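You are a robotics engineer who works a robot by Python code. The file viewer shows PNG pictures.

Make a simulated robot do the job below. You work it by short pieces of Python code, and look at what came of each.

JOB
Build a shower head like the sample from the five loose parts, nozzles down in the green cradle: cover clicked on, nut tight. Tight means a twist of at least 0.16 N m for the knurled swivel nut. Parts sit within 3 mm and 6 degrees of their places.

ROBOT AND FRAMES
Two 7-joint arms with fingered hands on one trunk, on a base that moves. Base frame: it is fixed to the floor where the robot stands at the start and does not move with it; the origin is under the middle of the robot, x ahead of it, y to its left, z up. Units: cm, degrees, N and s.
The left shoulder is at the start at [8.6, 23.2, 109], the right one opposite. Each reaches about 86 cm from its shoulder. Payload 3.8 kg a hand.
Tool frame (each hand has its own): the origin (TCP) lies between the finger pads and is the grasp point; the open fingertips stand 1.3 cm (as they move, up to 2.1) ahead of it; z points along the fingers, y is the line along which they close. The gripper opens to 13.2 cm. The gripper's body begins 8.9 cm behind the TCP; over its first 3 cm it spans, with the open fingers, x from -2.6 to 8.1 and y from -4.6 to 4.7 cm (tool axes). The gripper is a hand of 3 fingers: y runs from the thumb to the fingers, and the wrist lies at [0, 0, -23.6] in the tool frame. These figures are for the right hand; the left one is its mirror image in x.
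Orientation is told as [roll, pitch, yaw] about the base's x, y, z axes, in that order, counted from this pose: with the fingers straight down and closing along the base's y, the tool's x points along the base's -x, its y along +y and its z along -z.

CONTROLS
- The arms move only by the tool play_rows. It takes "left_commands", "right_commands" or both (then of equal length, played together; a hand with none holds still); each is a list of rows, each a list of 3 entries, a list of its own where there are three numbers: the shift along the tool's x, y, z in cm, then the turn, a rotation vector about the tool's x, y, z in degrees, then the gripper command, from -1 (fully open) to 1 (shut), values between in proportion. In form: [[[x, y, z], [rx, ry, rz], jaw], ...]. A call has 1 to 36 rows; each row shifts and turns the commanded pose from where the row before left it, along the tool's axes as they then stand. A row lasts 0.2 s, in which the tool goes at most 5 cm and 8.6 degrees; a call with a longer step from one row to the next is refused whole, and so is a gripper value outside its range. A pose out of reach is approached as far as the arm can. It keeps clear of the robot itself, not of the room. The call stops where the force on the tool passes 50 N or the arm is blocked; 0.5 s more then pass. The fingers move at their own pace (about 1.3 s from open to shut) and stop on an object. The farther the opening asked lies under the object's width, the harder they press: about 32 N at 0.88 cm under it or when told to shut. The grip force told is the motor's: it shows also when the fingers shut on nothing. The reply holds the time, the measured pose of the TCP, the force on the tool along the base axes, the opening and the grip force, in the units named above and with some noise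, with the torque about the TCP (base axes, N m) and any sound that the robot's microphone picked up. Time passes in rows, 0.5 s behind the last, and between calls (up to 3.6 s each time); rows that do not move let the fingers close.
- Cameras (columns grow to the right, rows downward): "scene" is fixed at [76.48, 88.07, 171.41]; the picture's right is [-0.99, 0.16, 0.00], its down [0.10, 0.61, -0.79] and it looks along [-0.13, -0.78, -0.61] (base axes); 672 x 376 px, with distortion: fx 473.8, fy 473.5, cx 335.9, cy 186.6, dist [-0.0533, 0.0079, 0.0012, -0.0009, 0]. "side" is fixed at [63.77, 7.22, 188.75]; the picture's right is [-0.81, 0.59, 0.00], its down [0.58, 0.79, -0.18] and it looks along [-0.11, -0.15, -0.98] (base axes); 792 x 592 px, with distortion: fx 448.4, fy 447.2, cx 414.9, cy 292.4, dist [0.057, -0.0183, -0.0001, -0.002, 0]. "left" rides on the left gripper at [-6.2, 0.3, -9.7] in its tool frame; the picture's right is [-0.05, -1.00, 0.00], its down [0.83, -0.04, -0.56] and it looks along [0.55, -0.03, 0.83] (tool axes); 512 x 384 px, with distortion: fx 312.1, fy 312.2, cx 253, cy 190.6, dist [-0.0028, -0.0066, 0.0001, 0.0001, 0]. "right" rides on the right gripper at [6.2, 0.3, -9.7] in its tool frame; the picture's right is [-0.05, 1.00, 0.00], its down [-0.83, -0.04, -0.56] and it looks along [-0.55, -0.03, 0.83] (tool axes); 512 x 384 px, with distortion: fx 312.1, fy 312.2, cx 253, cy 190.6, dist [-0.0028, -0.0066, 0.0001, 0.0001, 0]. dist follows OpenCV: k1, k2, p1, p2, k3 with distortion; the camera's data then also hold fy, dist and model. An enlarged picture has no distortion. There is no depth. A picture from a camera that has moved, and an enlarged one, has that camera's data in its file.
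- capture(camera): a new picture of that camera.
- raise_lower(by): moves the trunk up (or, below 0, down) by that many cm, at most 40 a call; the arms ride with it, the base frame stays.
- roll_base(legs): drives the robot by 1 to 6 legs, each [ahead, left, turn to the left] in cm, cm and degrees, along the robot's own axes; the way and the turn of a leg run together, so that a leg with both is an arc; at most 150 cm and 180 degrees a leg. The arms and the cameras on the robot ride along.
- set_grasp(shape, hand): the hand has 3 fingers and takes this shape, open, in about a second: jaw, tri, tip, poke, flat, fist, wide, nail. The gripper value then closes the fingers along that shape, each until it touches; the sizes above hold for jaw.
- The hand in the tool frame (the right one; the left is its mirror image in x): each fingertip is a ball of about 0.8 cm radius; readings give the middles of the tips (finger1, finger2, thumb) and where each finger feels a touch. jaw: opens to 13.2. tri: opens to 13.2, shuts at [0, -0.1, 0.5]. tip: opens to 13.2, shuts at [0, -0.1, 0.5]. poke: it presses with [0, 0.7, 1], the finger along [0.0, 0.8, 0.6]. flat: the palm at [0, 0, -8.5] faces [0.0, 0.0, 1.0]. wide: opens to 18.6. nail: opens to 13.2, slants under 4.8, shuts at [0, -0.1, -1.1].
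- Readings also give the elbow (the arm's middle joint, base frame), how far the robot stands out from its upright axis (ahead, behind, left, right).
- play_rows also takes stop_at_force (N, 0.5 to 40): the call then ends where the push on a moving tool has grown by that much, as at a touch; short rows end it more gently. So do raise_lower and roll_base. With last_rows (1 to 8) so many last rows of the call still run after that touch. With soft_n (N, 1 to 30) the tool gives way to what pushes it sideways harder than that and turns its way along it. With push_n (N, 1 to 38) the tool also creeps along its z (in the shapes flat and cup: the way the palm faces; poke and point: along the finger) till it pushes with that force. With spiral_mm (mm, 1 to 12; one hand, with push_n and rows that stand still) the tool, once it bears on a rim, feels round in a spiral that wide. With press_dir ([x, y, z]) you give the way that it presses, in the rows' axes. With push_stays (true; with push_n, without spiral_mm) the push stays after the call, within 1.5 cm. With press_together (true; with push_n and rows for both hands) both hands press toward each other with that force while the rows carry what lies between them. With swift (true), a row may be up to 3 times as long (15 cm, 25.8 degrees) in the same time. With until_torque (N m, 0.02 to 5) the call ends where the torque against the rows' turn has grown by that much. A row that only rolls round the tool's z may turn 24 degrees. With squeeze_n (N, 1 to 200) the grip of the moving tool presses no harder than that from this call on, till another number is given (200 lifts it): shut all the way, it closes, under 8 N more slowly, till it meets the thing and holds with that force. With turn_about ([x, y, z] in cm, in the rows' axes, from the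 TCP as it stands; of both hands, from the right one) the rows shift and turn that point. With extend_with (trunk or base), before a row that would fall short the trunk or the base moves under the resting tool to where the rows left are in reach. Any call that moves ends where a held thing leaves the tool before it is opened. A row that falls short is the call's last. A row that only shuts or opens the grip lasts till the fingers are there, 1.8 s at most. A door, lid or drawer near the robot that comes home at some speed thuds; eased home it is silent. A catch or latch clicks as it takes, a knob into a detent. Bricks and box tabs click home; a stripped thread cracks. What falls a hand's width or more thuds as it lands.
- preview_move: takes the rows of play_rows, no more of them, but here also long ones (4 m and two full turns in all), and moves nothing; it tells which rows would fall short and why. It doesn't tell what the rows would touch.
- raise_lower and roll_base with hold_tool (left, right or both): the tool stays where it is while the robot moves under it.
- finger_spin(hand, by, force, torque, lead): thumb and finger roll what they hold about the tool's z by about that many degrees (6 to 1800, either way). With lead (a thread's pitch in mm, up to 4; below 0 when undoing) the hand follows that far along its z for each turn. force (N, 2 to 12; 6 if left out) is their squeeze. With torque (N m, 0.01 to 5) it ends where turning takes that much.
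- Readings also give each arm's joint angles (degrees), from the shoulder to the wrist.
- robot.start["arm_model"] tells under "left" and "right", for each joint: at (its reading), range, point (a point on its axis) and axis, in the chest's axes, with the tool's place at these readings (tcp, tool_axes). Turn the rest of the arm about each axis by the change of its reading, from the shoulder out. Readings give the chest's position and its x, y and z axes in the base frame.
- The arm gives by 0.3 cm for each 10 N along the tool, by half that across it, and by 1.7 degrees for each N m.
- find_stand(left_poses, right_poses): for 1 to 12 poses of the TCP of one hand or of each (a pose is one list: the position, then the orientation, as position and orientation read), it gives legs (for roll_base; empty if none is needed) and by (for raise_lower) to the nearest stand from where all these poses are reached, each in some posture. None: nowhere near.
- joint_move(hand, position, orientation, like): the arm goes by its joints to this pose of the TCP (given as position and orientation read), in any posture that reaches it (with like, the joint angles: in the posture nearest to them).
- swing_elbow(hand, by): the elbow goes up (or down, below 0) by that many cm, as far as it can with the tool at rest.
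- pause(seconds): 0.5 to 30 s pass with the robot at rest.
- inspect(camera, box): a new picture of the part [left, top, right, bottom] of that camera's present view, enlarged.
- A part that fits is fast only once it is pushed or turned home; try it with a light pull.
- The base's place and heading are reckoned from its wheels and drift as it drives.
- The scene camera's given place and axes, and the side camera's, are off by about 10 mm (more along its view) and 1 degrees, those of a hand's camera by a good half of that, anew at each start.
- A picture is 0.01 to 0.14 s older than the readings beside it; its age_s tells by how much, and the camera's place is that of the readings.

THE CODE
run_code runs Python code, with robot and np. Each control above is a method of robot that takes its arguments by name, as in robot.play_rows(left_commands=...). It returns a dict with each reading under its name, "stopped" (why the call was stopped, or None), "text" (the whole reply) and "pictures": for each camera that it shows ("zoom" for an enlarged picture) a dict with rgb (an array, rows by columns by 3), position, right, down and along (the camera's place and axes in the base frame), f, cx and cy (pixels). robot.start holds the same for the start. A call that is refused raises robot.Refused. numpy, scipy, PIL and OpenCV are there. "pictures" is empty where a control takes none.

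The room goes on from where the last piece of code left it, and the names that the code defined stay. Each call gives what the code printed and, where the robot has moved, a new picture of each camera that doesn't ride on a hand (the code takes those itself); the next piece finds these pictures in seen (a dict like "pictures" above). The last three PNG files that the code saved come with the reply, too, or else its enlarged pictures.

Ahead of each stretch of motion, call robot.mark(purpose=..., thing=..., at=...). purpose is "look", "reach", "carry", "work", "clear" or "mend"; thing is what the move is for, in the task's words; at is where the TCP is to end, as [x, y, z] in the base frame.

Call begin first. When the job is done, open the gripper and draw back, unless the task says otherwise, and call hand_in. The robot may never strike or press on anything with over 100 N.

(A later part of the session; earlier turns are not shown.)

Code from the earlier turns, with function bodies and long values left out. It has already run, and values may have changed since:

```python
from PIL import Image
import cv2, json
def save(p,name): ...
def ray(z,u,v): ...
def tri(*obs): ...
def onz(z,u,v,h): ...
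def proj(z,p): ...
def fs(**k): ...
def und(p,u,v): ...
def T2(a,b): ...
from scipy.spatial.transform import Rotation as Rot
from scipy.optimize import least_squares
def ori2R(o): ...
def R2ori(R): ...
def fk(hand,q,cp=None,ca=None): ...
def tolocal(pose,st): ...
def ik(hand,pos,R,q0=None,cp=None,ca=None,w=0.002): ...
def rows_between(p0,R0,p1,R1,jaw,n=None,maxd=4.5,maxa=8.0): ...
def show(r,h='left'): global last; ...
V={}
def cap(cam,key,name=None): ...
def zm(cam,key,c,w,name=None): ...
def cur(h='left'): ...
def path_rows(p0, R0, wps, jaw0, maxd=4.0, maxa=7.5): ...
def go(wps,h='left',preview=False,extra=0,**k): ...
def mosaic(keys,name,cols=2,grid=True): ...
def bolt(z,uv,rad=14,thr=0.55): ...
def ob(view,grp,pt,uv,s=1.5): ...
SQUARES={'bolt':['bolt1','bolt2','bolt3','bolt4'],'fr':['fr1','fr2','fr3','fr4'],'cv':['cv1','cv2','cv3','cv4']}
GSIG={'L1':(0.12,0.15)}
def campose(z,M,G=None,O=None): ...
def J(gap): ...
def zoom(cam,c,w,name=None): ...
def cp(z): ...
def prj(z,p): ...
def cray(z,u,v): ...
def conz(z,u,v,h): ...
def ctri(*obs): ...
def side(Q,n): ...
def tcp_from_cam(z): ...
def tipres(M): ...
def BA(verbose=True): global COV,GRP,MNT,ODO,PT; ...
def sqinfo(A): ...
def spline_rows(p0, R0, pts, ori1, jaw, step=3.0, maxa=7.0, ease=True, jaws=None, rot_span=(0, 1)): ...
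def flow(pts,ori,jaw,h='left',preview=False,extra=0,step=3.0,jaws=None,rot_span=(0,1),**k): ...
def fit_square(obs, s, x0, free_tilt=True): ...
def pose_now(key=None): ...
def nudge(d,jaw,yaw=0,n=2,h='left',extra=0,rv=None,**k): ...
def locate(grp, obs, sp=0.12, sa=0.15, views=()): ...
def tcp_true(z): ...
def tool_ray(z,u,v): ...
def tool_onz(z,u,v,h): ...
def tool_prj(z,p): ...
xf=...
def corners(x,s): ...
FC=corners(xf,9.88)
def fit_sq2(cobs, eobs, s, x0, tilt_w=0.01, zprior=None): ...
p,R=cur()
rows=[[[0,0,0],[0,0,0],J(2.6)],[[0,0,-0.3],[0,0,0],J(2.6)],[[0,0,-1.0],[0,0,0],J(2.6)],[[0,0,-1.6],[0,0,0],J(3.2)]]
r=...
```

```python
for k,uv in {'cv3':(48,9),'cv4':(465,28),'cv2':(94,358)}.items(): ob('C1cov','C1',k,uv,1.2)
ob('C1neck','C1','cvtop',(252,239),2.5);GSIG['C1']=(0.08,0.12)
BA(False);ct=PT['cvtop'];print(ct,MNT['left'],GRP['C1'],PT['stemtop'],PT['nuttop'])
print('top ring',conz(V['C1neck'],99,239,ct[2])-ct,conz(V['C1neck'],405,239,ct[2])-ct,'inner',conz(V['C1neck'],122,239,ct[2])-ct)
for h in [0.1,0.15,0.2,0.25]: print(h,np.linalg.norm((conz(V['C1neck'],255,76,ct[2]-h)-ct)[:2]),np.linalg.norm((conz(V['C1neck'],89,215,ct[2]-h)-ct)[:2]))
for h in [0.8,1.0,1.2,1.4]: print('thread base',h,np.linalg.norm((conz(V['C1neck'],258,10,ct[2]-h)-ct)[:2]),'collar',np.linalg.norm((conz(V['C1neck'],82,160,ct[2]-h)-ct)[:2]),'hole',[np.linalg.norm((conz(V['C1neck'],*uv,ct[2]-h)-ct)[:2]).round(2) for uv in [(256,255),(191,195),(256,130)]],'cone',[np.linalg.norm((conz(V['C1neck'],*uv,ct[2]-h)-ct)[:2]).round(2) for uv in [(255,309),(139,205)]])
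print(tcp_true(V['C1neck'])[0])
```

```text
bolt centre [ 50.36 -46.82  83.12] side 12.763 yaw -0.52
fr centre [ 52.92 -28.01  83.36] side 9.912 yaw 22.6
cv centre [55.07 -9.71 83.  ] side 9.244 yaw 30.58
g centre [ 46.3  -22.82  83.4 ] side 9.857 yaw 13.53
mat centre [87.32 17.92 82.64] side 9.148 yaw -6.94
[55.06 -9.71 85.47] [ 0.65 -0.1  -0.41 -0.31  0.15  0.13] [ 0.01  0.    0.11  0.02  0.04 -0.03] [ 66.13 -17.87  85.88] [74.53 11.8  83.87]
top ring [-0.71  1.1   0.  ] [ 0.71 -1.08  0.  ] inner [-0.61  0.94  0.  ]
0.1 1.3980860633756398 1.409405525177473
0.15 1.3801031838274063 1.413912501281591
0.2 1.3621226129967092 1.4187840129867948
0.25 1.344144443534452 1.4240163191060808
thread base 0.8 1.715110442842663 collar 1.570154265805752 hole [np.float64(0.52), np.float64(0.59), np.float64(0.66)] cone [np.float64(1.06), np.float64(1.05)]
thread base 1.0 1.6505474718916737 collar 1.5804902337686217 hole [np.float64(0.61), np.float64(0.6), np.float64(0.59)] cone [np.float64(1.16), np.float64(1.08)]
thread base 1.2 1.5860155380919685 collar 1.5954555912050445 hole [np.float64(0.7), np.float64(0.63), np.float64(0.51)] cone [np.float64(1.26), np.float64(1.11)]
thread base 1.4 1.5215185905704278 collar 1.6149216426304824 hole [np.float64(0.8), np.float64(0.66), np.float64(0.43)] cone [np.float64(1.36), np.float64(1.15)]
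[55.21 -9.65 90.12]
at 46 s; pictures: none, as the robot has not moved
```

```python
pn=0.5*(tcp_true(V['C1neck'])[0]+cur()[0]);yt=ori2R([0,0,30.6])[:,1]
tg=np.r_[(ct-0.15*yt)[:2],85.62]
robot.mark(purpose='reach',thing='cover (by its neck)',at=list(tg))
r=nudge(tg-pn,J(4.2),yaw=0.2,n=5,stop_at_force=3)
cap('left','C2','a.png');zm('left','C2neck',(238,175),140,'b.png');print(tg,tcp_from_cam(V['C2'])[0],prj(V['C2neck'],ct))
```

```text
stopped: None t 47.9
 pos [55.37, -9.97, 85.66] ori [0.1, 0.2, 30.7] F [0.3, -0.3, -0.2] T [-0.02, 0.0, 0.01] gap 4.19 grip 0.0
 tips [[-1.23, 2.87, 0.45], [1.21, 2.9, 0.44], [-0.01, -2.99, 0.38]] q [103.1, 94.8, -76.7, 139.1, -84.7, 78.4, 46.0] elbow [60.08, 18.83, 115.02]
  left joints allow a turn about the tool's z of : [210.0, -120.0]
[55.14 -9.83 85.62] [ 55.18 -10.05  85.66] [210.13 217.34]
at 48 s; pictures: scene, side, a.png, b.png
```

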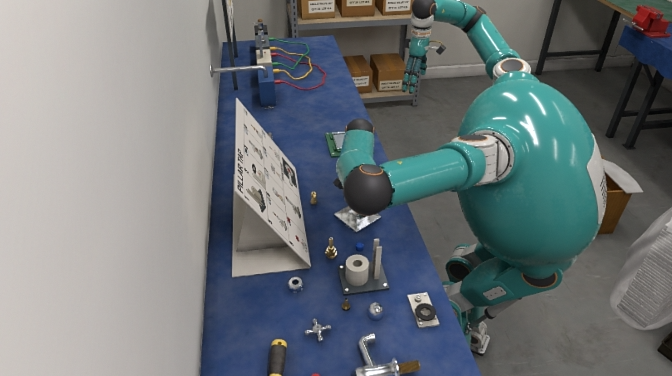

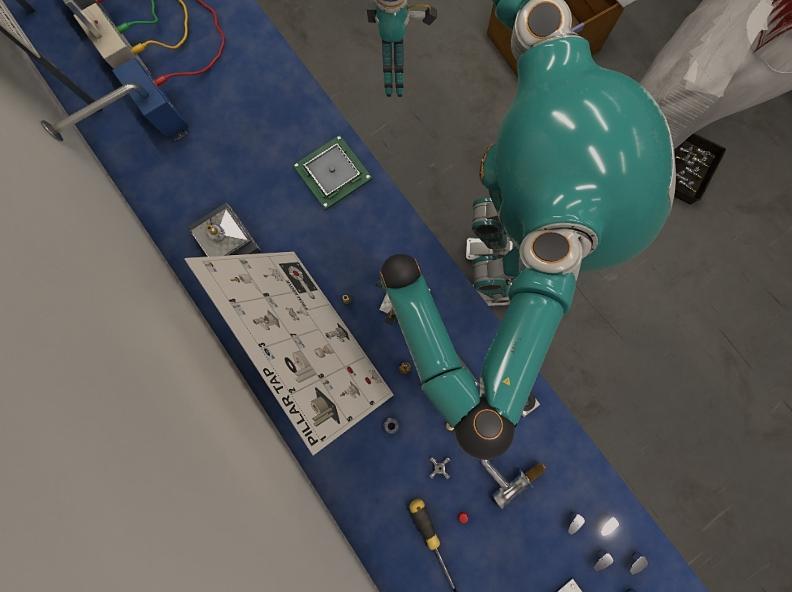

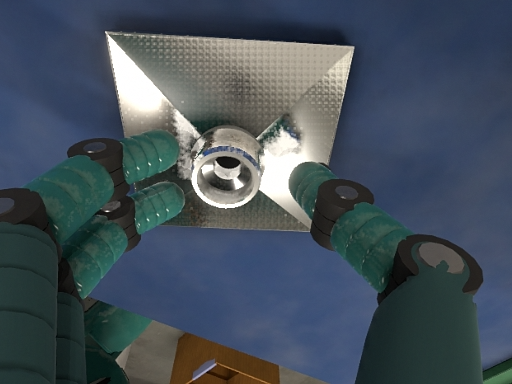

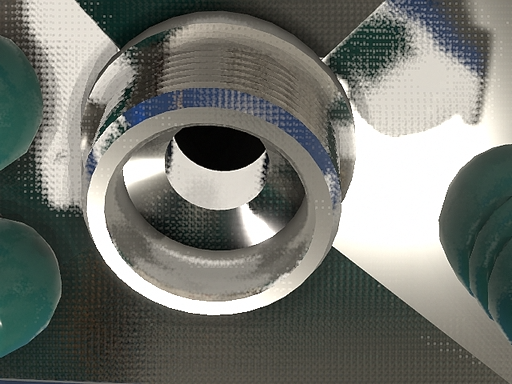

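```python
print(tool_onz(V['C2neck'],210,211,0.2))
r=robot.play_rows(left_commands=[[[0,0.12,0.08],[0,0,0],J(4.2)],[[0,0,0],[0,0,0],1]],squeeze_n=20);show(r)
cap('left','C3','a.png');zm('left','C3neck',(238,175),140,'b.png');
```

```text
[-0.15  0.36  0.2 ]
stopped: None t 49.8
 pos [55.01, -10.04, 85.43] ori [0.1, 0.2, 30.7] F [-0.4, 0.5, 1.1] T [0.0, 0.06, -0.05] gap 2.01 grip 19.9
 tips [[-1.19, 2.06, 0.49], [1.2, 1.66, 0.47], [0.0, -1.58, 0.31]] q [102.8, 94.7, -76.8, 139.3, -85.0, 78.3, 46.2] elbow [60.31, 19.04, 114.91]
  left_touch : [[-0.89, 1.52, 0.44], [0.69, 1.49, 0.91], [-0.12, -1.01, 0.39]]
  left joints allow a turn about the tool's z of : [210.0, -120.0]
at 50 s; pictures: scene, side, a.png, b.png
```

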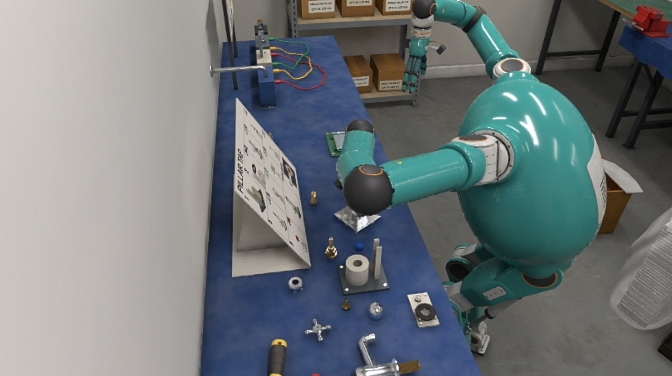

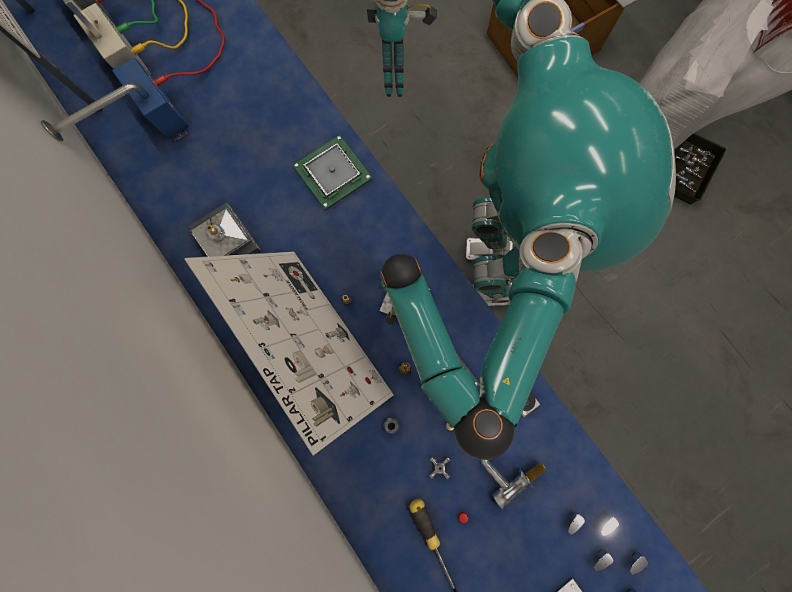

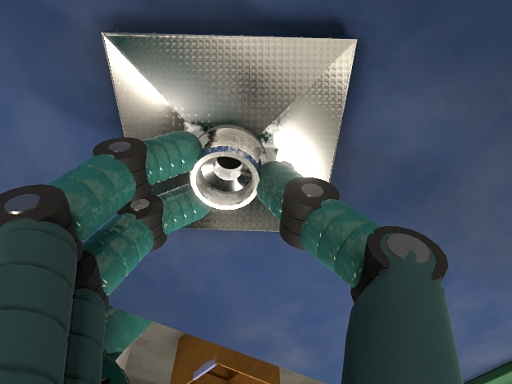

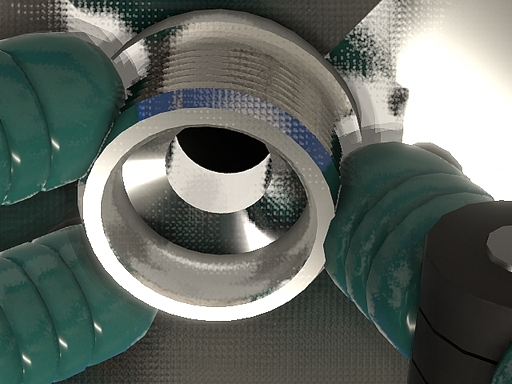

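```python
zm('left','C3a',(115,42),85);zm('left','C3b',(342,48),85);zm('left','C3c',(240,222),100)
mosaic(['C3a','C3b','C3c'],'a.png')
a,b=tool_onz(V['C3'],*und(V['C3'],101,33),2.43),tool_onz(V['C3'],*und(V['C3'],356,39),2.43);d=a-b;print(a,b,np.linalg.norm(d),np.degrees(np.arctan2(d[0],d[1])))
```

```text
[-4.74  4.99  2.43] [-5.01 -4.21  2.43] 9.208164605544775 1.6645117127005435
at 50 s; pictures: a.png
```

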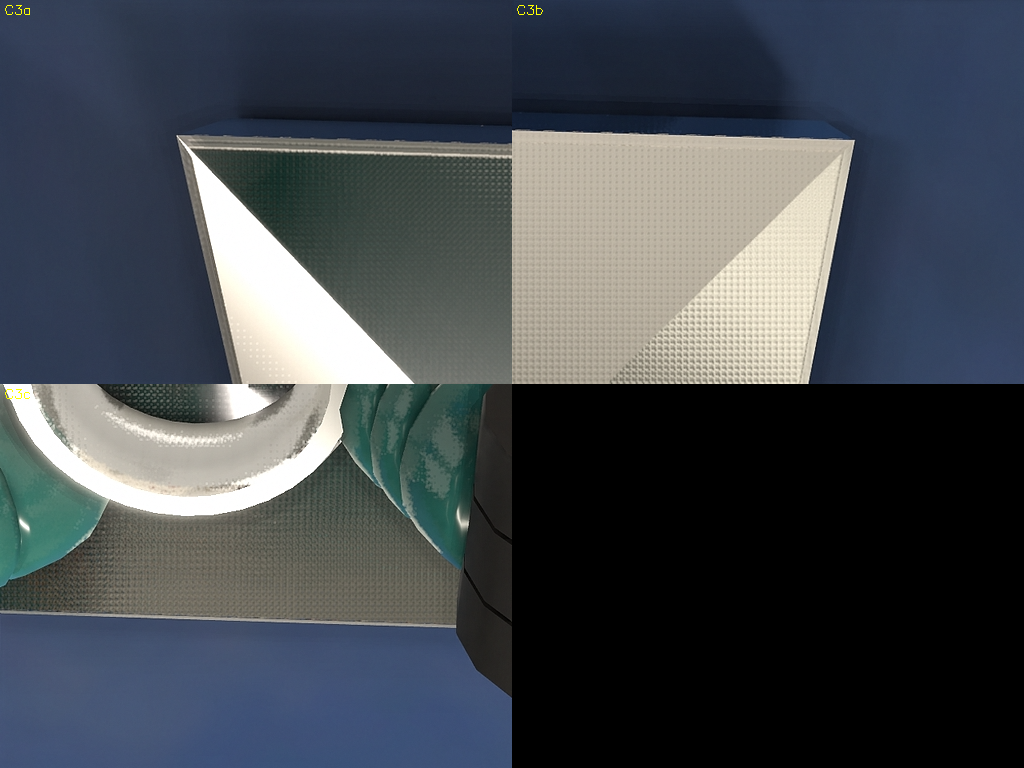

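```python
robot.mark(purpose='carry',thing='cover onto the frame',at=[50.16,-47.04,88.5])
r=flow([[54.9,-10.5,88],[53.5,-22,91],[50.6,-43.5,90.6],[50.16,-47.0,88.5]],[0,0,-2.2],1,step=2.8,rot_span=(0.1,0.9),extra=1)
cap('left','C4','a.png')
zm('left','C4a',(115,42),100);zm('left','C4b',(355,48),110);zm('left','C4c',(240,222),100);zm('left','C4neck',(228,180),100)
mosaic(['C4a','C4b','C4c','C4neck'],'b.png');zm('scene','scC4',(349,137),70,'c.png');
```

```text
16 rows: every row is in reach
stopped: None t 53.2
 pos [50.16, -46.88, 88.3] ori [0.3, 0.2, -1.9] F [0.2, -0.3, -0.2] T [-0.01, -0.03, 0.0] gap 1.95 grip 19.8
 tips [[-1.19, 2.06, 0.49], [1.22, 1.61, 0.48], [0.0, -1.7, 0.49]] q [121.7, 26.5, -76.8, 70.2, -83.8, 90.9, 15.1] elbow [56.09, -17.86, 111.23]
  left_touch : [[-0.91, 1.59, 0.51], [0.74, 1.26, 0.71], [-0.03, -1.05, 0.42]]
  left joints allow a turn about the tool's z of : [180.0, -160.0]
at 53 s; pictures: scene, side, a.png, b.png, c.png
```

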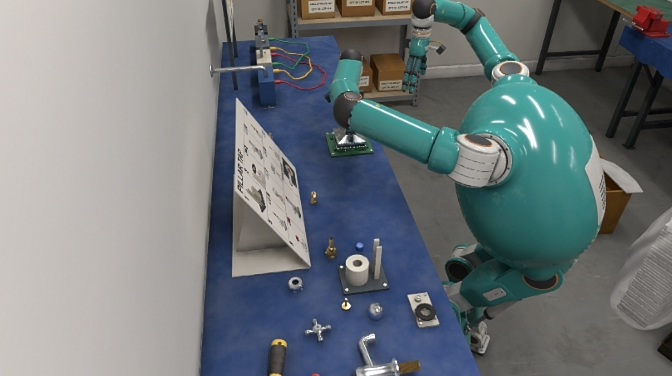

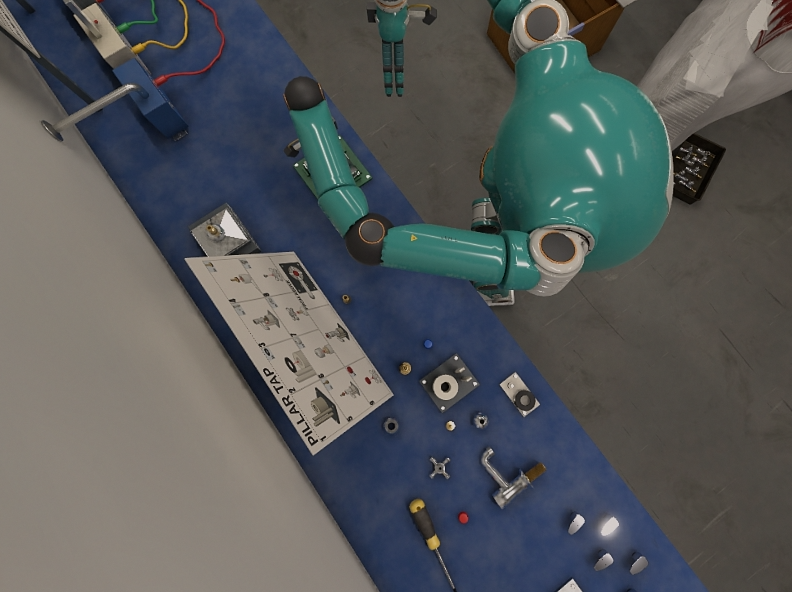

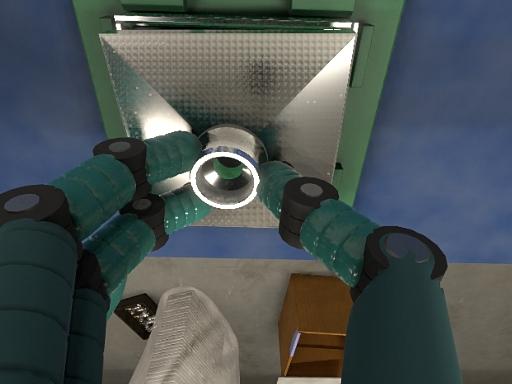

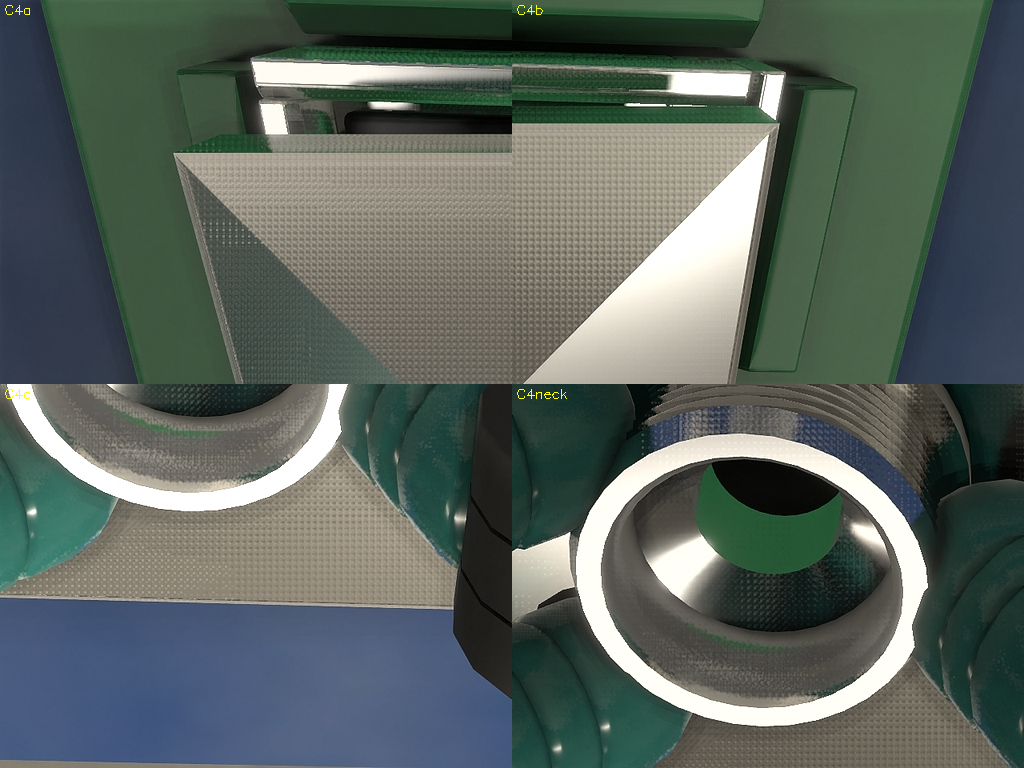

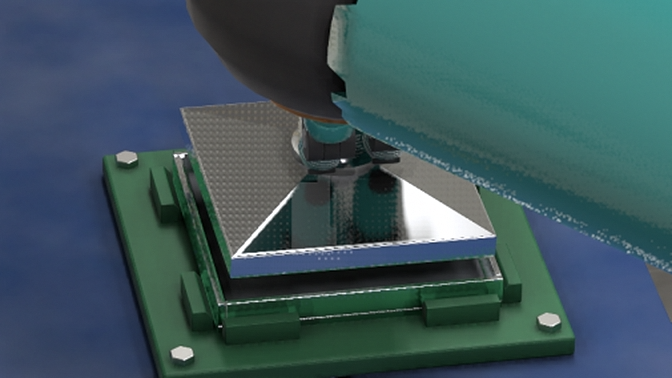

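```python
locate('C4',[('C4a',FC[0],(250,58),1.5),('C4b',FC[1],(273,71),1.5)],views=['C4c','C4neck','C4'])
def fit_cover(cobs,eobs,neck,scobs,x0,s=9.25,hn=2.47):
    def f(x):
        C=corners(x,s);r=[];R=Rot.from_euler('xyz',x[3:],degrees=True).as_matrix()
        for k,i,uv in cobs: r+=list(prj(V[k],C[i])-uv)
        for k,(i,j),uv in eobs:
            a,b=prj(V[k],C[i]),prj(V[k],C[j]);d=(b-a)/np.linalg.norm(b-a);q=np.array(uv)-a;r.append(d[0]*q[1]-d[1]*q[0])
        for k,uv in neck: r+=list(0.4*(prj(V[k],x[:3]+R[:,2]*hn)-uv))
        for k,i,uv in scobs: r+=list(1.0*(prj(V[k],C[i])-uv))
        return np.array(r)
    r=least_squares(f,x0);return r.x,r.fun
sb=np.array([prj(V['scC4'],FC[i])-uv for i,uv in [(1,(173,154)),(0,(220,302)),(3,(504,278))]]);print(sb);sb=sb.mean(0)
co=[('C4a',0,(174,153)),('C4b',1,(268,124))];eo=[('C4a',(0,3),(233,380)),('C4b',(1,2),(224,380)),('C4c',(2,3),(5,214)),('C4c',(2,3),(450,225))]
nk=[('C4neck',(239.5,196))];sc=[('scC4',i,np.array(uv)+sb) for i,uv in [(1,(180,107)),(0,(230,259)),(3,(496,237))]]
for a in [(co,eo,[],[]),(co,eo,nk,[]),(co,eo,nk,sc)]:
    xc,e=fit_cover(*a,[50.4,-46.8,86,0,0,0]);R=Rot.from_euler('xyz',xc[3:],degrees=True).as_matrix();print(xc,e.round(1),'bottom',xc[:3]-0.8*R[:,2])
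pt,Rt=tcp_true(V['C4a']);print('tcp',pt,R2ori(Rt),'frame',xf)
```

```text
C4 [-0.01  0.17  0.12  0.03 -0.02 -0.  ] res [-0.2  -0.02  0.07  0.09]
[[-1.92 -2.03]
 [-4.67  0.72]
 [-6.07 -1.33]]
[ 50.43 -46.64  86.02  -2.4   -1.66   1.3 ] [-0.9  0.   0.   0.1  1.1 -0.1  0.3 -0.1] bottom [ 50.46 -46.67  85.22]
[ 50.43 -46.63  86.02  -2.65  -1.67   1.34] [-1.  -0.1 -0.2  0.   1.2 -0.2 -0.3  0.5  0.8  0.5] bottom [ 50.46 -46.67  85.23]
[ 50.44 -46.63  86.03  -2.83  -1.71   1.37] [-1.2 -0.3  0.1 -0.2  1.3  0.1 -0.8  0.7  0.3  0.6  1.5  1.1  2.2 -0.3  0.2 -0.6] bottom [ 50.46 -46.67  85.23]
tcp [ 50.08 -46.86  88.44] [ 0.21  0.23 -2.03] frame [ 50.41 -46.79  84.17   0.     0.    -0.58]
at 53 s; pictures: none, as the robot has not moved
```

```python
def align(xobj,xgoal,view,jaw,n=3,**k):
    pt,Rt=tcp_true(V[view]);Ro=Rot.from_euler('xyz',xobj[3:],degrees=True).as_matrix();Rg=Rot.from_euler('xyz',xgoal[3:],degrees=True).as_matrix()
    D=Rg@Ro.T;p1=np.array(xgoal[:3])+D@(pt-xobj[:3]);R1=D@Rt;print('shift',p1-pt,'new ori',R2ori(R1))
    r=robot.play_rows(left_commands=rows_between(pt,Rt,p1,R1,jaw,n=n),**k);show(r);return r
xc,e=fit_cover(co,eo,nk,[],[50.4,-46.8,86,0,0,0])
robot.mark(purpose='carry',thing='cover into the frame',at=[50.3,-46.9,86.7])
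r=align(xc,[xf[0],xf[1],85.4,0,0,xf[5]],'C4a',1,n=3)
cap('left','C5','a.png')
zm('left','C5a',(115,42),100);zm('left','C5b',(355,48),110);zm('left','C5c',(240,222),100);zm('left','C5neck',(228,180),100)
mosaic(['C5a','C5b','C5c','C5neck'],'b.png');zm('scene','scC5',(349,137),70,'c.png');
```

```text
shift [ 0.04 -0.26 -0.63] new ori [ 2.76  2.05 -3.85]
stopped: None t 54.1
 pos [50.12, -47.13, 87.69] ori [2.7, 1.7, -4.1] F [0.6, 0.7, -1.4] T [-0.03, -0.01, -0.02] gap 1.95 grip 20.0
 tips [[-1.19, 2.06, 0.49], [1.22, 1.61, 0.48], [0.0, -1.7, 0.49]] q [121.6, 24.0, -77.0, 64.8, -82.5, 92.8, 10.0] elbow [55.33, -18.57, 110.86]
  left_touch : [[-0.93, 1.63, 0.5], [0.7, 1.34, 0.65], [-0.08, -0.96, 0.45]]
  left joints allow a turn about the tool's z of : [180.0, -160.0]
at 54 s; pictures: scene, side, a.png, b.png, c.png
```

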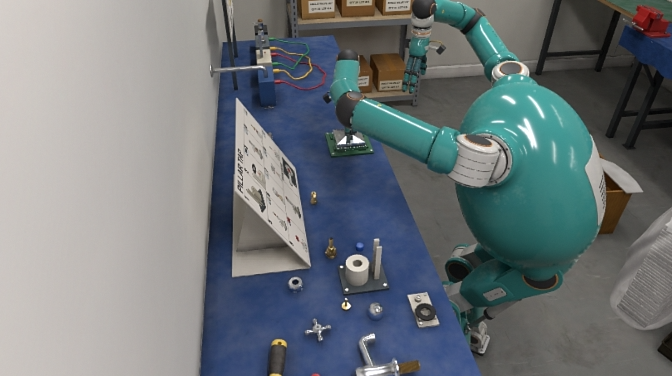

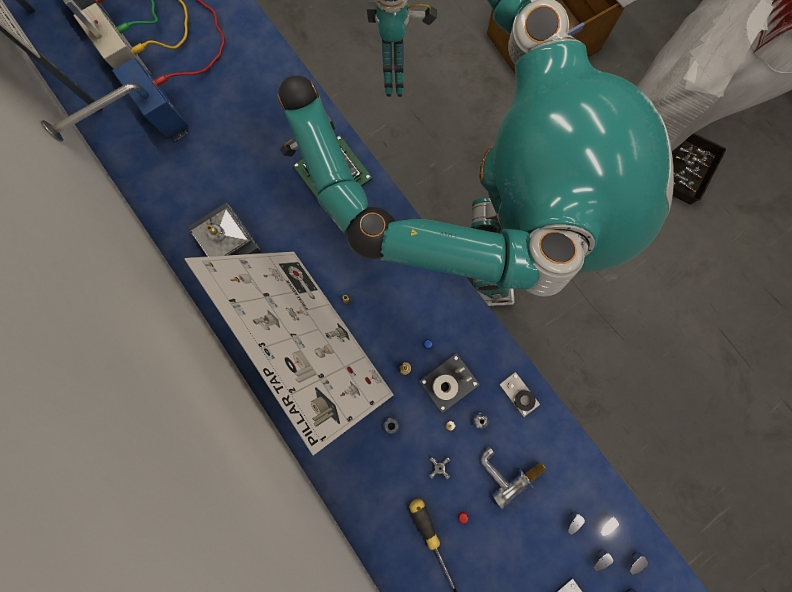

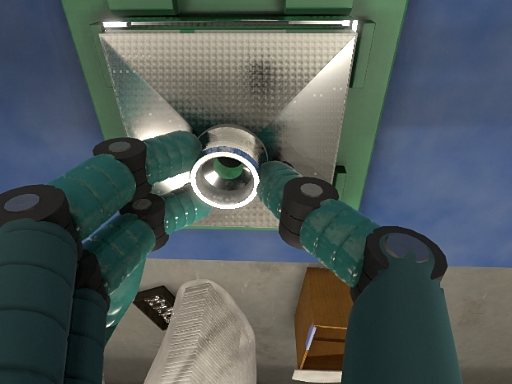

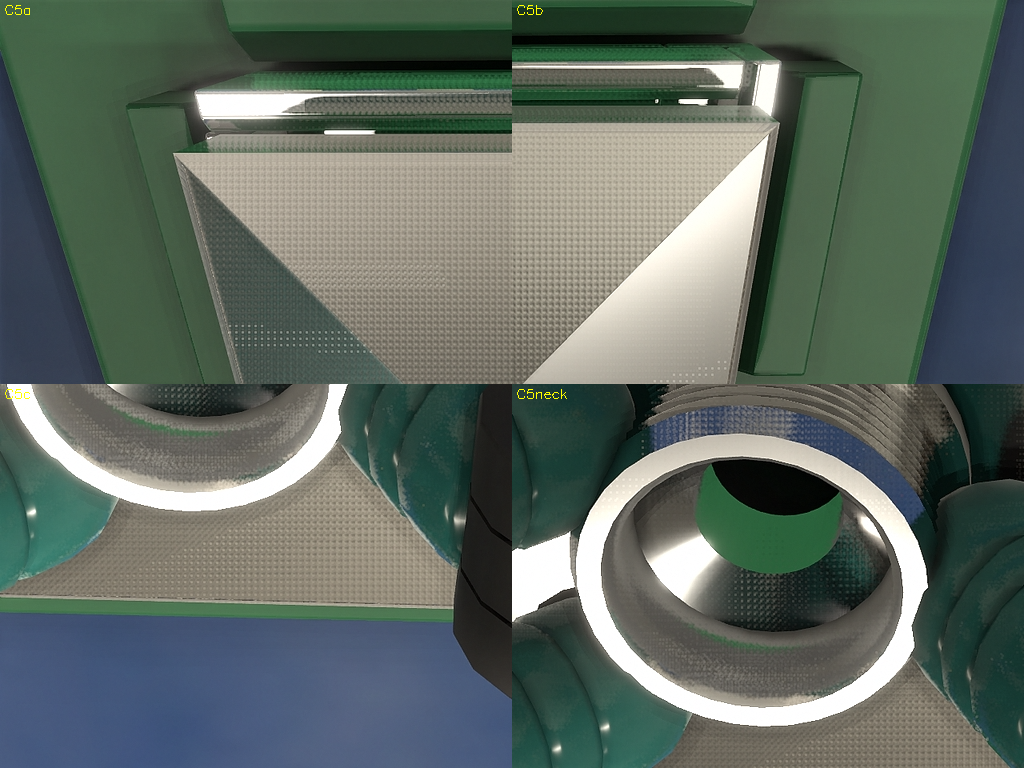

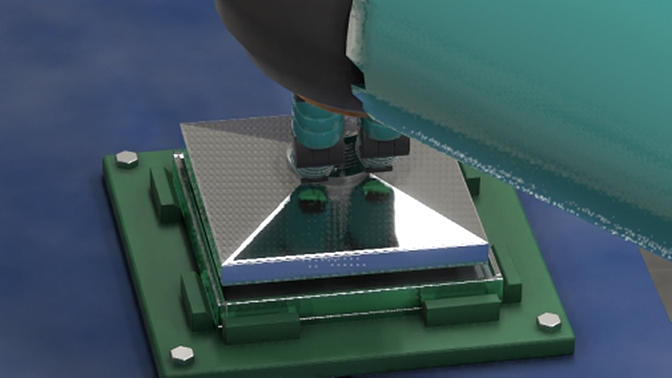

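```python
locate('C5',[('C5a',FC[0],(195,92),1.5),('C5b',FC[1],(267,60),1.5)],views=['C5c','C5neck','C5'])
def rn(L,a,b): return [(o[0].replace(a,b),)+tuple(o[1:]) for o in L]
sc=[('scC5',i,np.array(uv)+sb) for i,uv in [(1,(180,123)),(0,(221,266)),(3,(488,244))]]
for a in [(rn(co,'C4','C5'),rn(eo,'C4','C5'),rn(nk,'C4','C5'),[]),(rn(co,'C4','C5'),rn(eo,'C4','C5'),rn(nk,'C4','C5'),sc)]:
    xc,e=fit_cover(*a,[50.4,-46.8,86,0,0,0]);R=Rot.from_euler('xyz',xc[3:],degrees=True).as_matrix();print(xc,e.round(1),'bottom',xc[:3]-0.8*R[:,2])
pt,Rt=tcp_true(V['C5a']);print('tcp',pt,R2ori(Rt),'frame',xf)
```

```text
C5 [ 0.05 -0.02  0.04 -0.   -0.01 -0.03] res [-0.04 -0.08  0.06  0.07]
[ 50.48 -46.82  85.51  -0.19  -0.2   -0.83] [-1.  -0.1 -0.2  0.   1.2 -0.2 -0.3  0.5  0.8  0.5] bottom [ 50.49 -46.83  84.71]
[ 50.49 -46.82  85.51  -0.42  -0.23  -0.8 ] [-1.  -0.7 -0.3 -0.5  1.5 -0.2 -1.2  0.6  0.1  0.4  3.1 -0.4  3.  -1.3  1.7 -2. ] bottom [ 50.49 -46.83  84.71]
tcp [ 50.18 -47.14  87.92] [ 2.58  1.83 -4.11] frame [ 50.41 -46.79  84.17   0.     0.    -0.58]
at 54 s; pictures: none, as the robot has not moved
```

```python
p,R=cur();R1=Rot.from_euler('z',0.25,degrees=True).as_matrix()@R
rows=rows_between(p,R,p+np.array([-0.04,0.05,-0.3]),R1,1,n=1)+rows_between(p,R1,p+np.array([0,0,-1.3]),R1,1,n=7)
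r=robot.play_rows(left_commands=rows,stop_at_force=4);show(r)
cap('left','C6','a.png')
zm('left','C6a',(115,42),100);zm('left','C6b',(355,48),110);zm('left','C6c',(240,222),100);zm('left','C6neck',(228,180),100)
mosaic(['C6a','C6b','C6c','C6neck'],'b.png');zm('scene','scC6',(349,137),70,'c.png');
```

```text
stopped: stopped in row 7 (left hand): the force on the tool changed by as much as was asked; the commanded pose now lies on the row's line, as far along as the tool got t 56.1
 pos [50.14, -47.08, 86.76] ori [2.5, 1.7, -4.0] F [0.1, -0.2, -0.8] T [-0.02, -0.01, -0.03] gap 1.95 grip 20.1
 tips [[-1.19, 2.06, 0.49], [1.22, 1.61, 0.48], [0.0, -1.7, 0.49]] q [120.7, 23.9, -77.4, 65.0, -83.1, 91.9, 10.1] elbow [55.23, -18.71, 110.49]
  left_touch : [[-0.9, 1.63, 0.5], [0.69, 1.24, 0.55], [-0.12, -1.05, 0.42]]
  left joints allow a turn about the tool's z of : [180.0, -160.0]
  heard : snap
  stopped in row 7 (left hand) : the force on the tool changed by as much as was asked; the commanded pose now lies on the row's line, as far along as the tool got
at 56 s; pictures: scene, side, a.png, b.png, c.png
```

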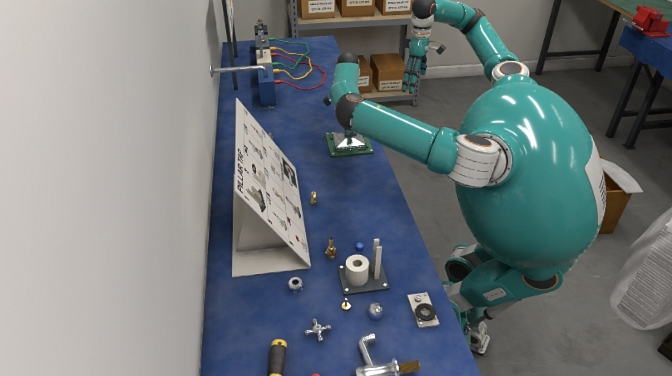

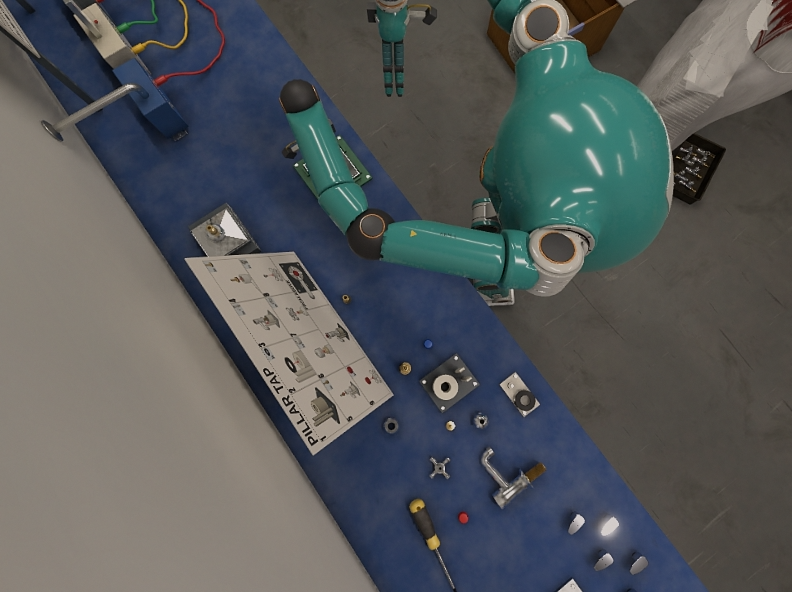

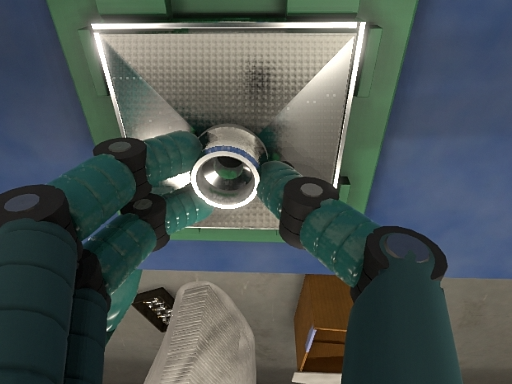

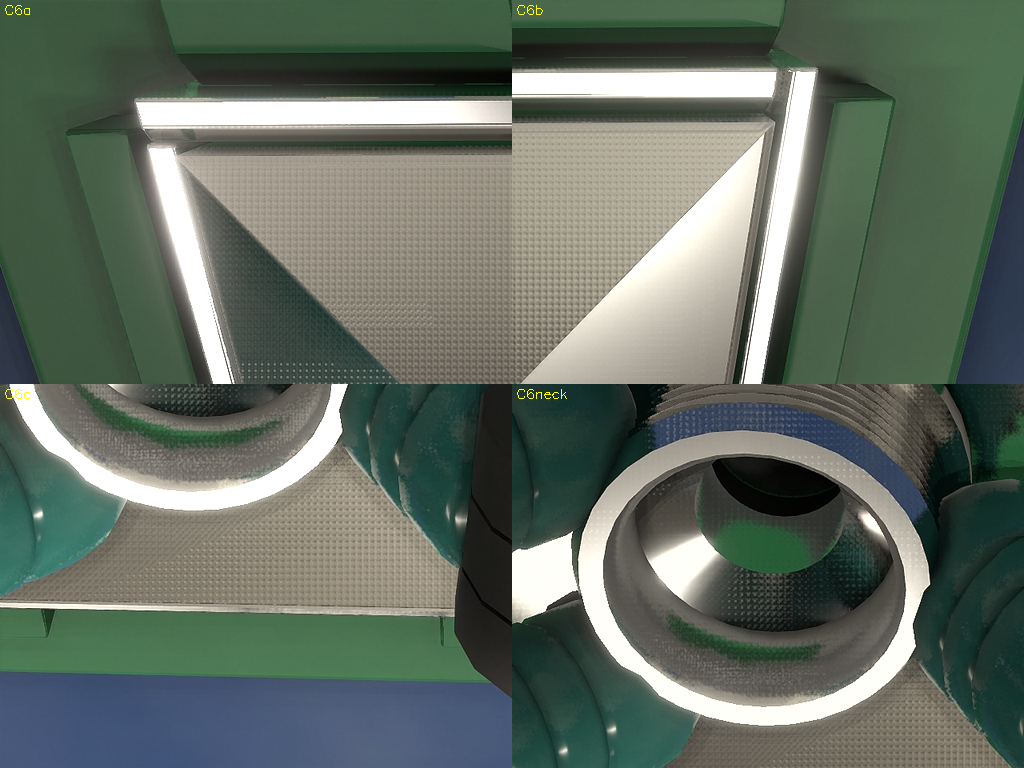

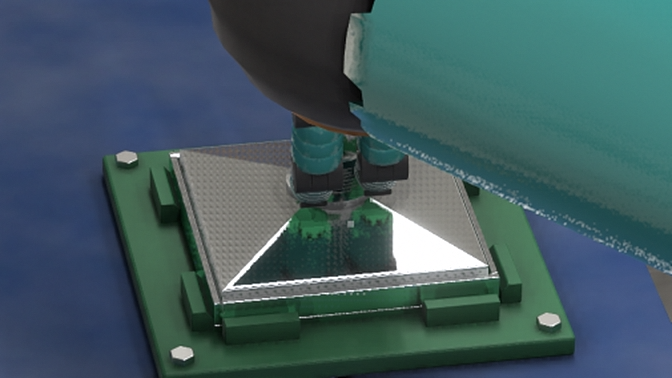

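```python
robot.mark(purpose='work',thing='press the cover home in the frame',at=[50.14,-47.08,86.4])
r=nudge([0,0,-1.2],1,n=8,stop_at_force=20)
cap('left','C7','a.png')
zm('left','C7a',(115,42),100);zm('left','C7b',(355,48),110);zm('left','C7c',(240,222),100);zm('left','C7neck',(228,180),100)
mosaic(['C7a','C7b','C7c','C7neck'],'b.png');zm('scene','scC7',(349,137),70,'c.png');
```

```text
stopped: None t 58.2
 pos [50.11, -47.13, 86.55] ori [2.4, 1.7, -4.0] F [0.3, 0.3, 18.1] T [0.22, 0.03, -0.05] gap 2.15 grip 20.1
 tips [[-1.25, 1.99, 0.39], [1.23, 1.61, 0.41], [0.01, -1.61, 0.33]] q [120.4, 23.8, -77.4, 65.0, -83.3, 91.7, 10.0] elbow [55.35, -18.74, 109.91]
  left_touch : [[-0.88, 1.47, 0.39], [0.76, 1.25, 0.97], [-0.07, -1.1, 0.36]]
  left joints allow a turn about the tool's z of : [180.0, -160.0]
at 58 s; pictures: scene, side, a.png, b.png, c.png
```

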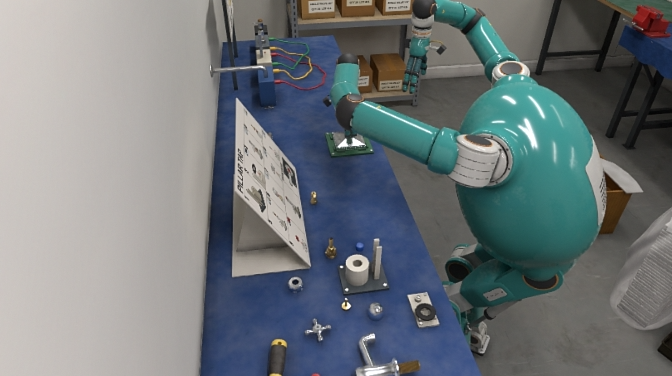

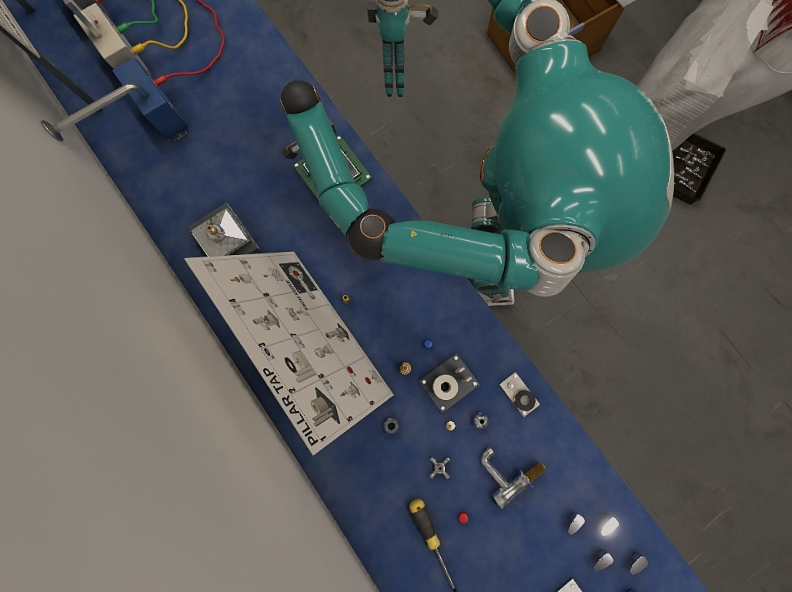

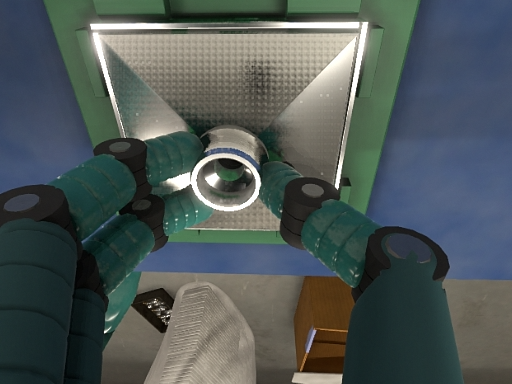

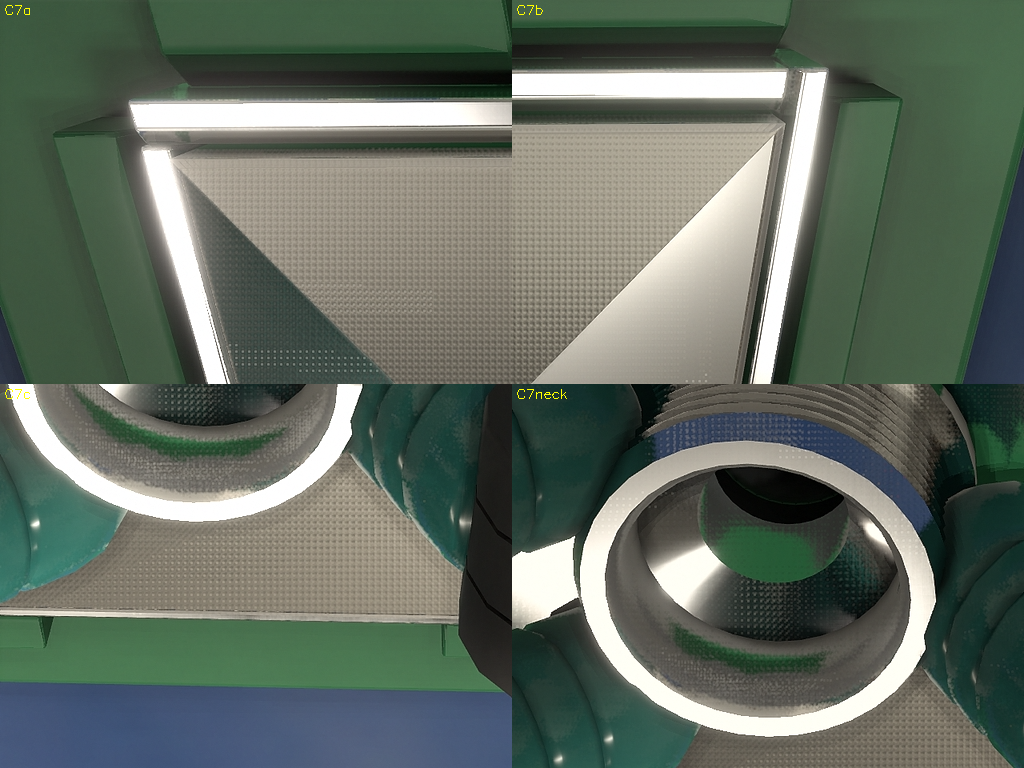

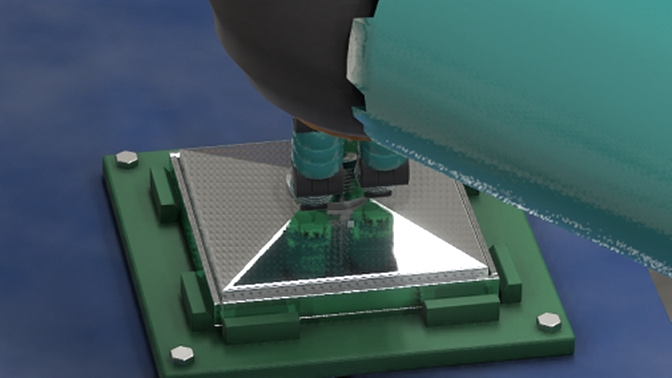

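```python
zm('right','R7c',(385,205),150,'a.png')
zm('scene','scC7z',(349,145),50,'b.png')
zm('right','R7s',(450,335),90,'c.png')
# guide corners as fixed marks, taken from the earlier picture C5
G1=conz(V['C5a'],128,104,83.6);G2=conz(V['C5b'],350,73,83.6)
locate('C7',[('C7a',G1,(55,134),1.5),('C7b',G2,(390,98),1.5)],views=['C7c','C7neck','C7'])
co7=[('C7a',0,(168,156)),('C7b',1,(272,122))];eo7=[('C7a',(0,3),(228,380)),('C7b',(1,2),(240,380)),('C7c',(2,3),(5,227)),('C7c',(2,3),(450,236))]
xc,e=fit_cover(co7,eo7,[('C7neck',(245,205))],[],[50.4,-46.8,84.2,0,0,0]);print('cover',xc,e.round(1))
x7,e=fit_sq2([('C7a',0,(129,101)),('C7b',1,(317,69))],[('C7a',(0,3),(202,380)),('C7b',(1,2),(264,380)),('C7c',(2,3),(5,232)),('C7c',(2,3),(450,241))],9.88,[50.4,-46.8,84.2,0,0,0],tilt_w=1);print('frame',x7,e.round(1))
```

```text
C7 [ 0.02 -0.07  0.05 -0.02 -0.01 -0.08] res [-0.02 -0.14  0.08  0.17]
cover [ 50.54 -46.86  84.5   -0.4    0.15  -0.62] [-0.2  0.8  5.2 -0.5  0.7 -6.5 -0.3  1.   0.2  0.7]
frame [ 50.53 -46.86  84.23   0.02   0.19  -0.7 ] [-2.1  0.3  1.5  0.2  2.8 -2.1  0.6  0.1  0.   0.2]
at 58 s; pictures: a.png, b.png, c.png
```

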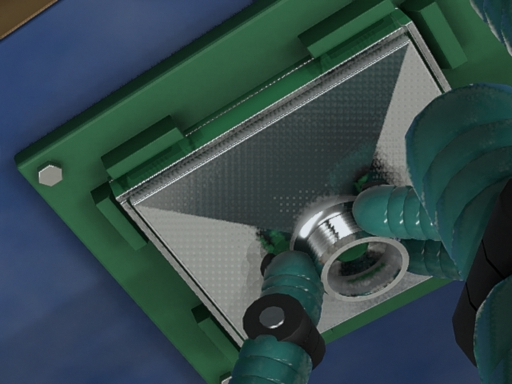

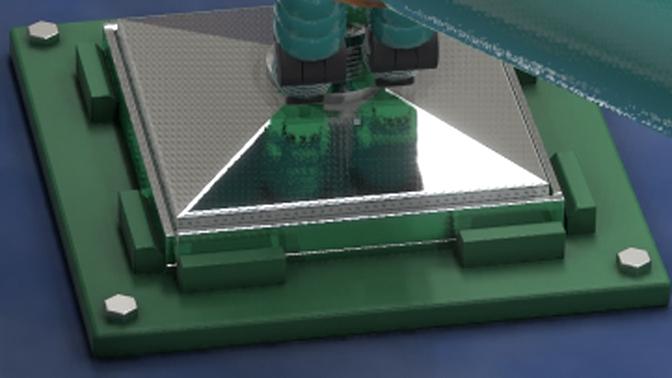

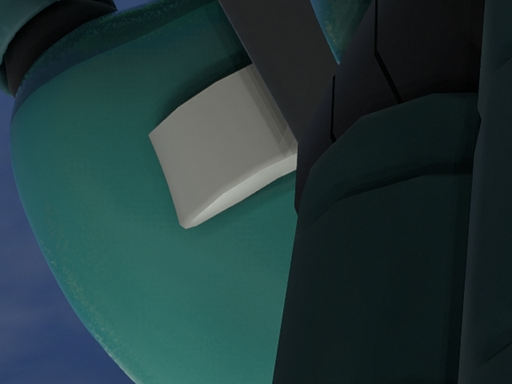

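```python
z=zm('side','siS',(222,232),80)
def crop(z,c,h=40,s=6):
    im=np.asarray(z['rgb']).astype(np.uint8);u0,v0=int(c[0]-h),int(c[1]-h)
    w=cv2.resize(im[max(v0,0):v0+2*h,max(u0,0):u0+2*h],None,fx=s,fy=s,interpolation=cv2.INTER_CUBIC)
    o=np.zeros((2*h*s,2*h*s,3),np.uint8);o[:w.shape[0],:w.shape[1]]=w
    cv2.putText(o,'%d,%d'%(max(u0,0),max(v0,0)),(4,14),cv2.FONT_HERSHEY_SIMPLEX,0.45,(255,255,0),1);return o
Image.fromarray(np.hstack([crop(z,(110,290),35,5),crop(z,(440,72),35,5),crop(z,(645,372),35,5)])).save('a.png')
save(z,'b.png')
```

```text
at 58 s; pictures: a.png, b.png
```

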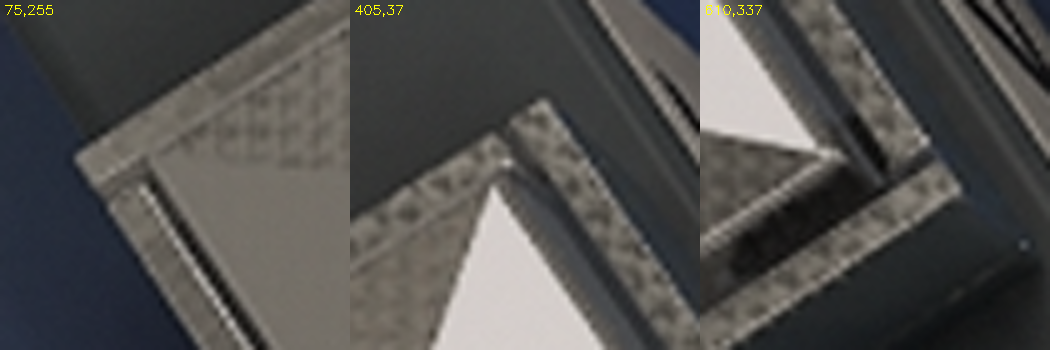

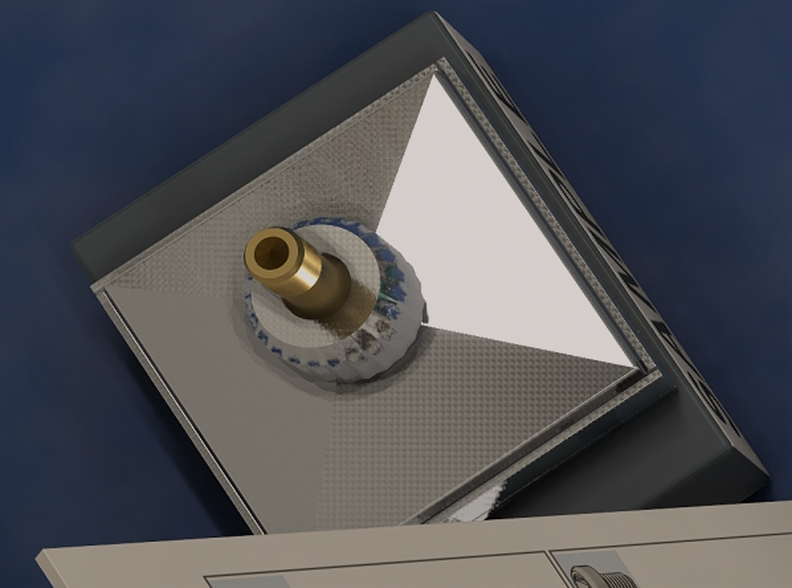

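```python
xs,e=fit_sq2([('siS',1,(90,286.6)),('siS',2,(444.2,56.6)),('siS',3,(662.6,375))],[],9.88,[77,-47,88,0,0,0],tilt_w=100);print(xs,e)
def f(t):
    C=corners(xs+np.array([0,0,t[0],0,0,0]),t[1]);return np.concatenate([prj(V['siS'],C[i])-uv for i,uv in [(1,(102,287)),(2,(434.4,69)),(3,(639.4,368.4))]])
r=least_squares(f,[0,9.2]);print('step, side',r.x,r.fun)
def f(t): return prj(V['siS'],xs[:3]+[0,0,t[0]])-np.array([270,253])
r=least_squares(f,[5]);print('stem top over rim',r.x,r.fun)
def f(t): return prj(V['siS'],xs[:3]+[0,0,t[0]])-np.array([315,286])
r=least_squares(f,[4]);print('nut top over rim',r.x,r.fun)
```

```text
[ 80.88 -46.5   87.47   0.    -0.    -0.52] [ 0.41  0.17 -0.28 -0.59 -0.13  0.41  0.01 -0.02]
step, side [0.3  9.25] [ 0.55 -1.37  0.11 -0.13  0.12  0.42]
stem top over rim [5.69] [-0.69  0.96]
nut top over rim [3.35] [-0.47  0.65]
at 58 s; pictures: none, as the robot has not moved
```

```python
robot.mark(purpose='work',thing='light pull on the cover to check the click',at=[50.12,-47.1,87.0])
r=nudge([0,0,1.45],1,n=4,stop_at_force=30)
cap('left','C8','a.png')
zm('left','C8a',(115,42),100);zm('left','C8b',(355,48),110)
mosaic(['C8a','C8b'],'b.png');zm('scene','scC8z',(349,145),50,'c.png');
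```

```text
stopped: None t 59.4
 pos [50.25, -47.06, 86.91] ori [2.6, 1.7, -4.1] F [-1.1, -1.0, -0.6] T [0.01, 0.0, -0.02] gap 2.15 grip 20.0
 tips [[-1.21, 1.99, 0.49], [1.22, 1.45, 0.39], [0.01, -1.61, 0.33]] q [120.8, 24.2, -77.3, 65.3, -83.0, 92.1, 10.1] elbow [55.22, -18.56, 110.08]
  left_touch : [[-0.93, 1.59, 0.47], [0.74, 1.2, 0.48], [-0.04, -0.92, 0.3]]
  left joints allow a turn about the tool's z of : [180.0, -160.0]
at 59 s; pictures: scene, side, a.png, b.png, c.png
```

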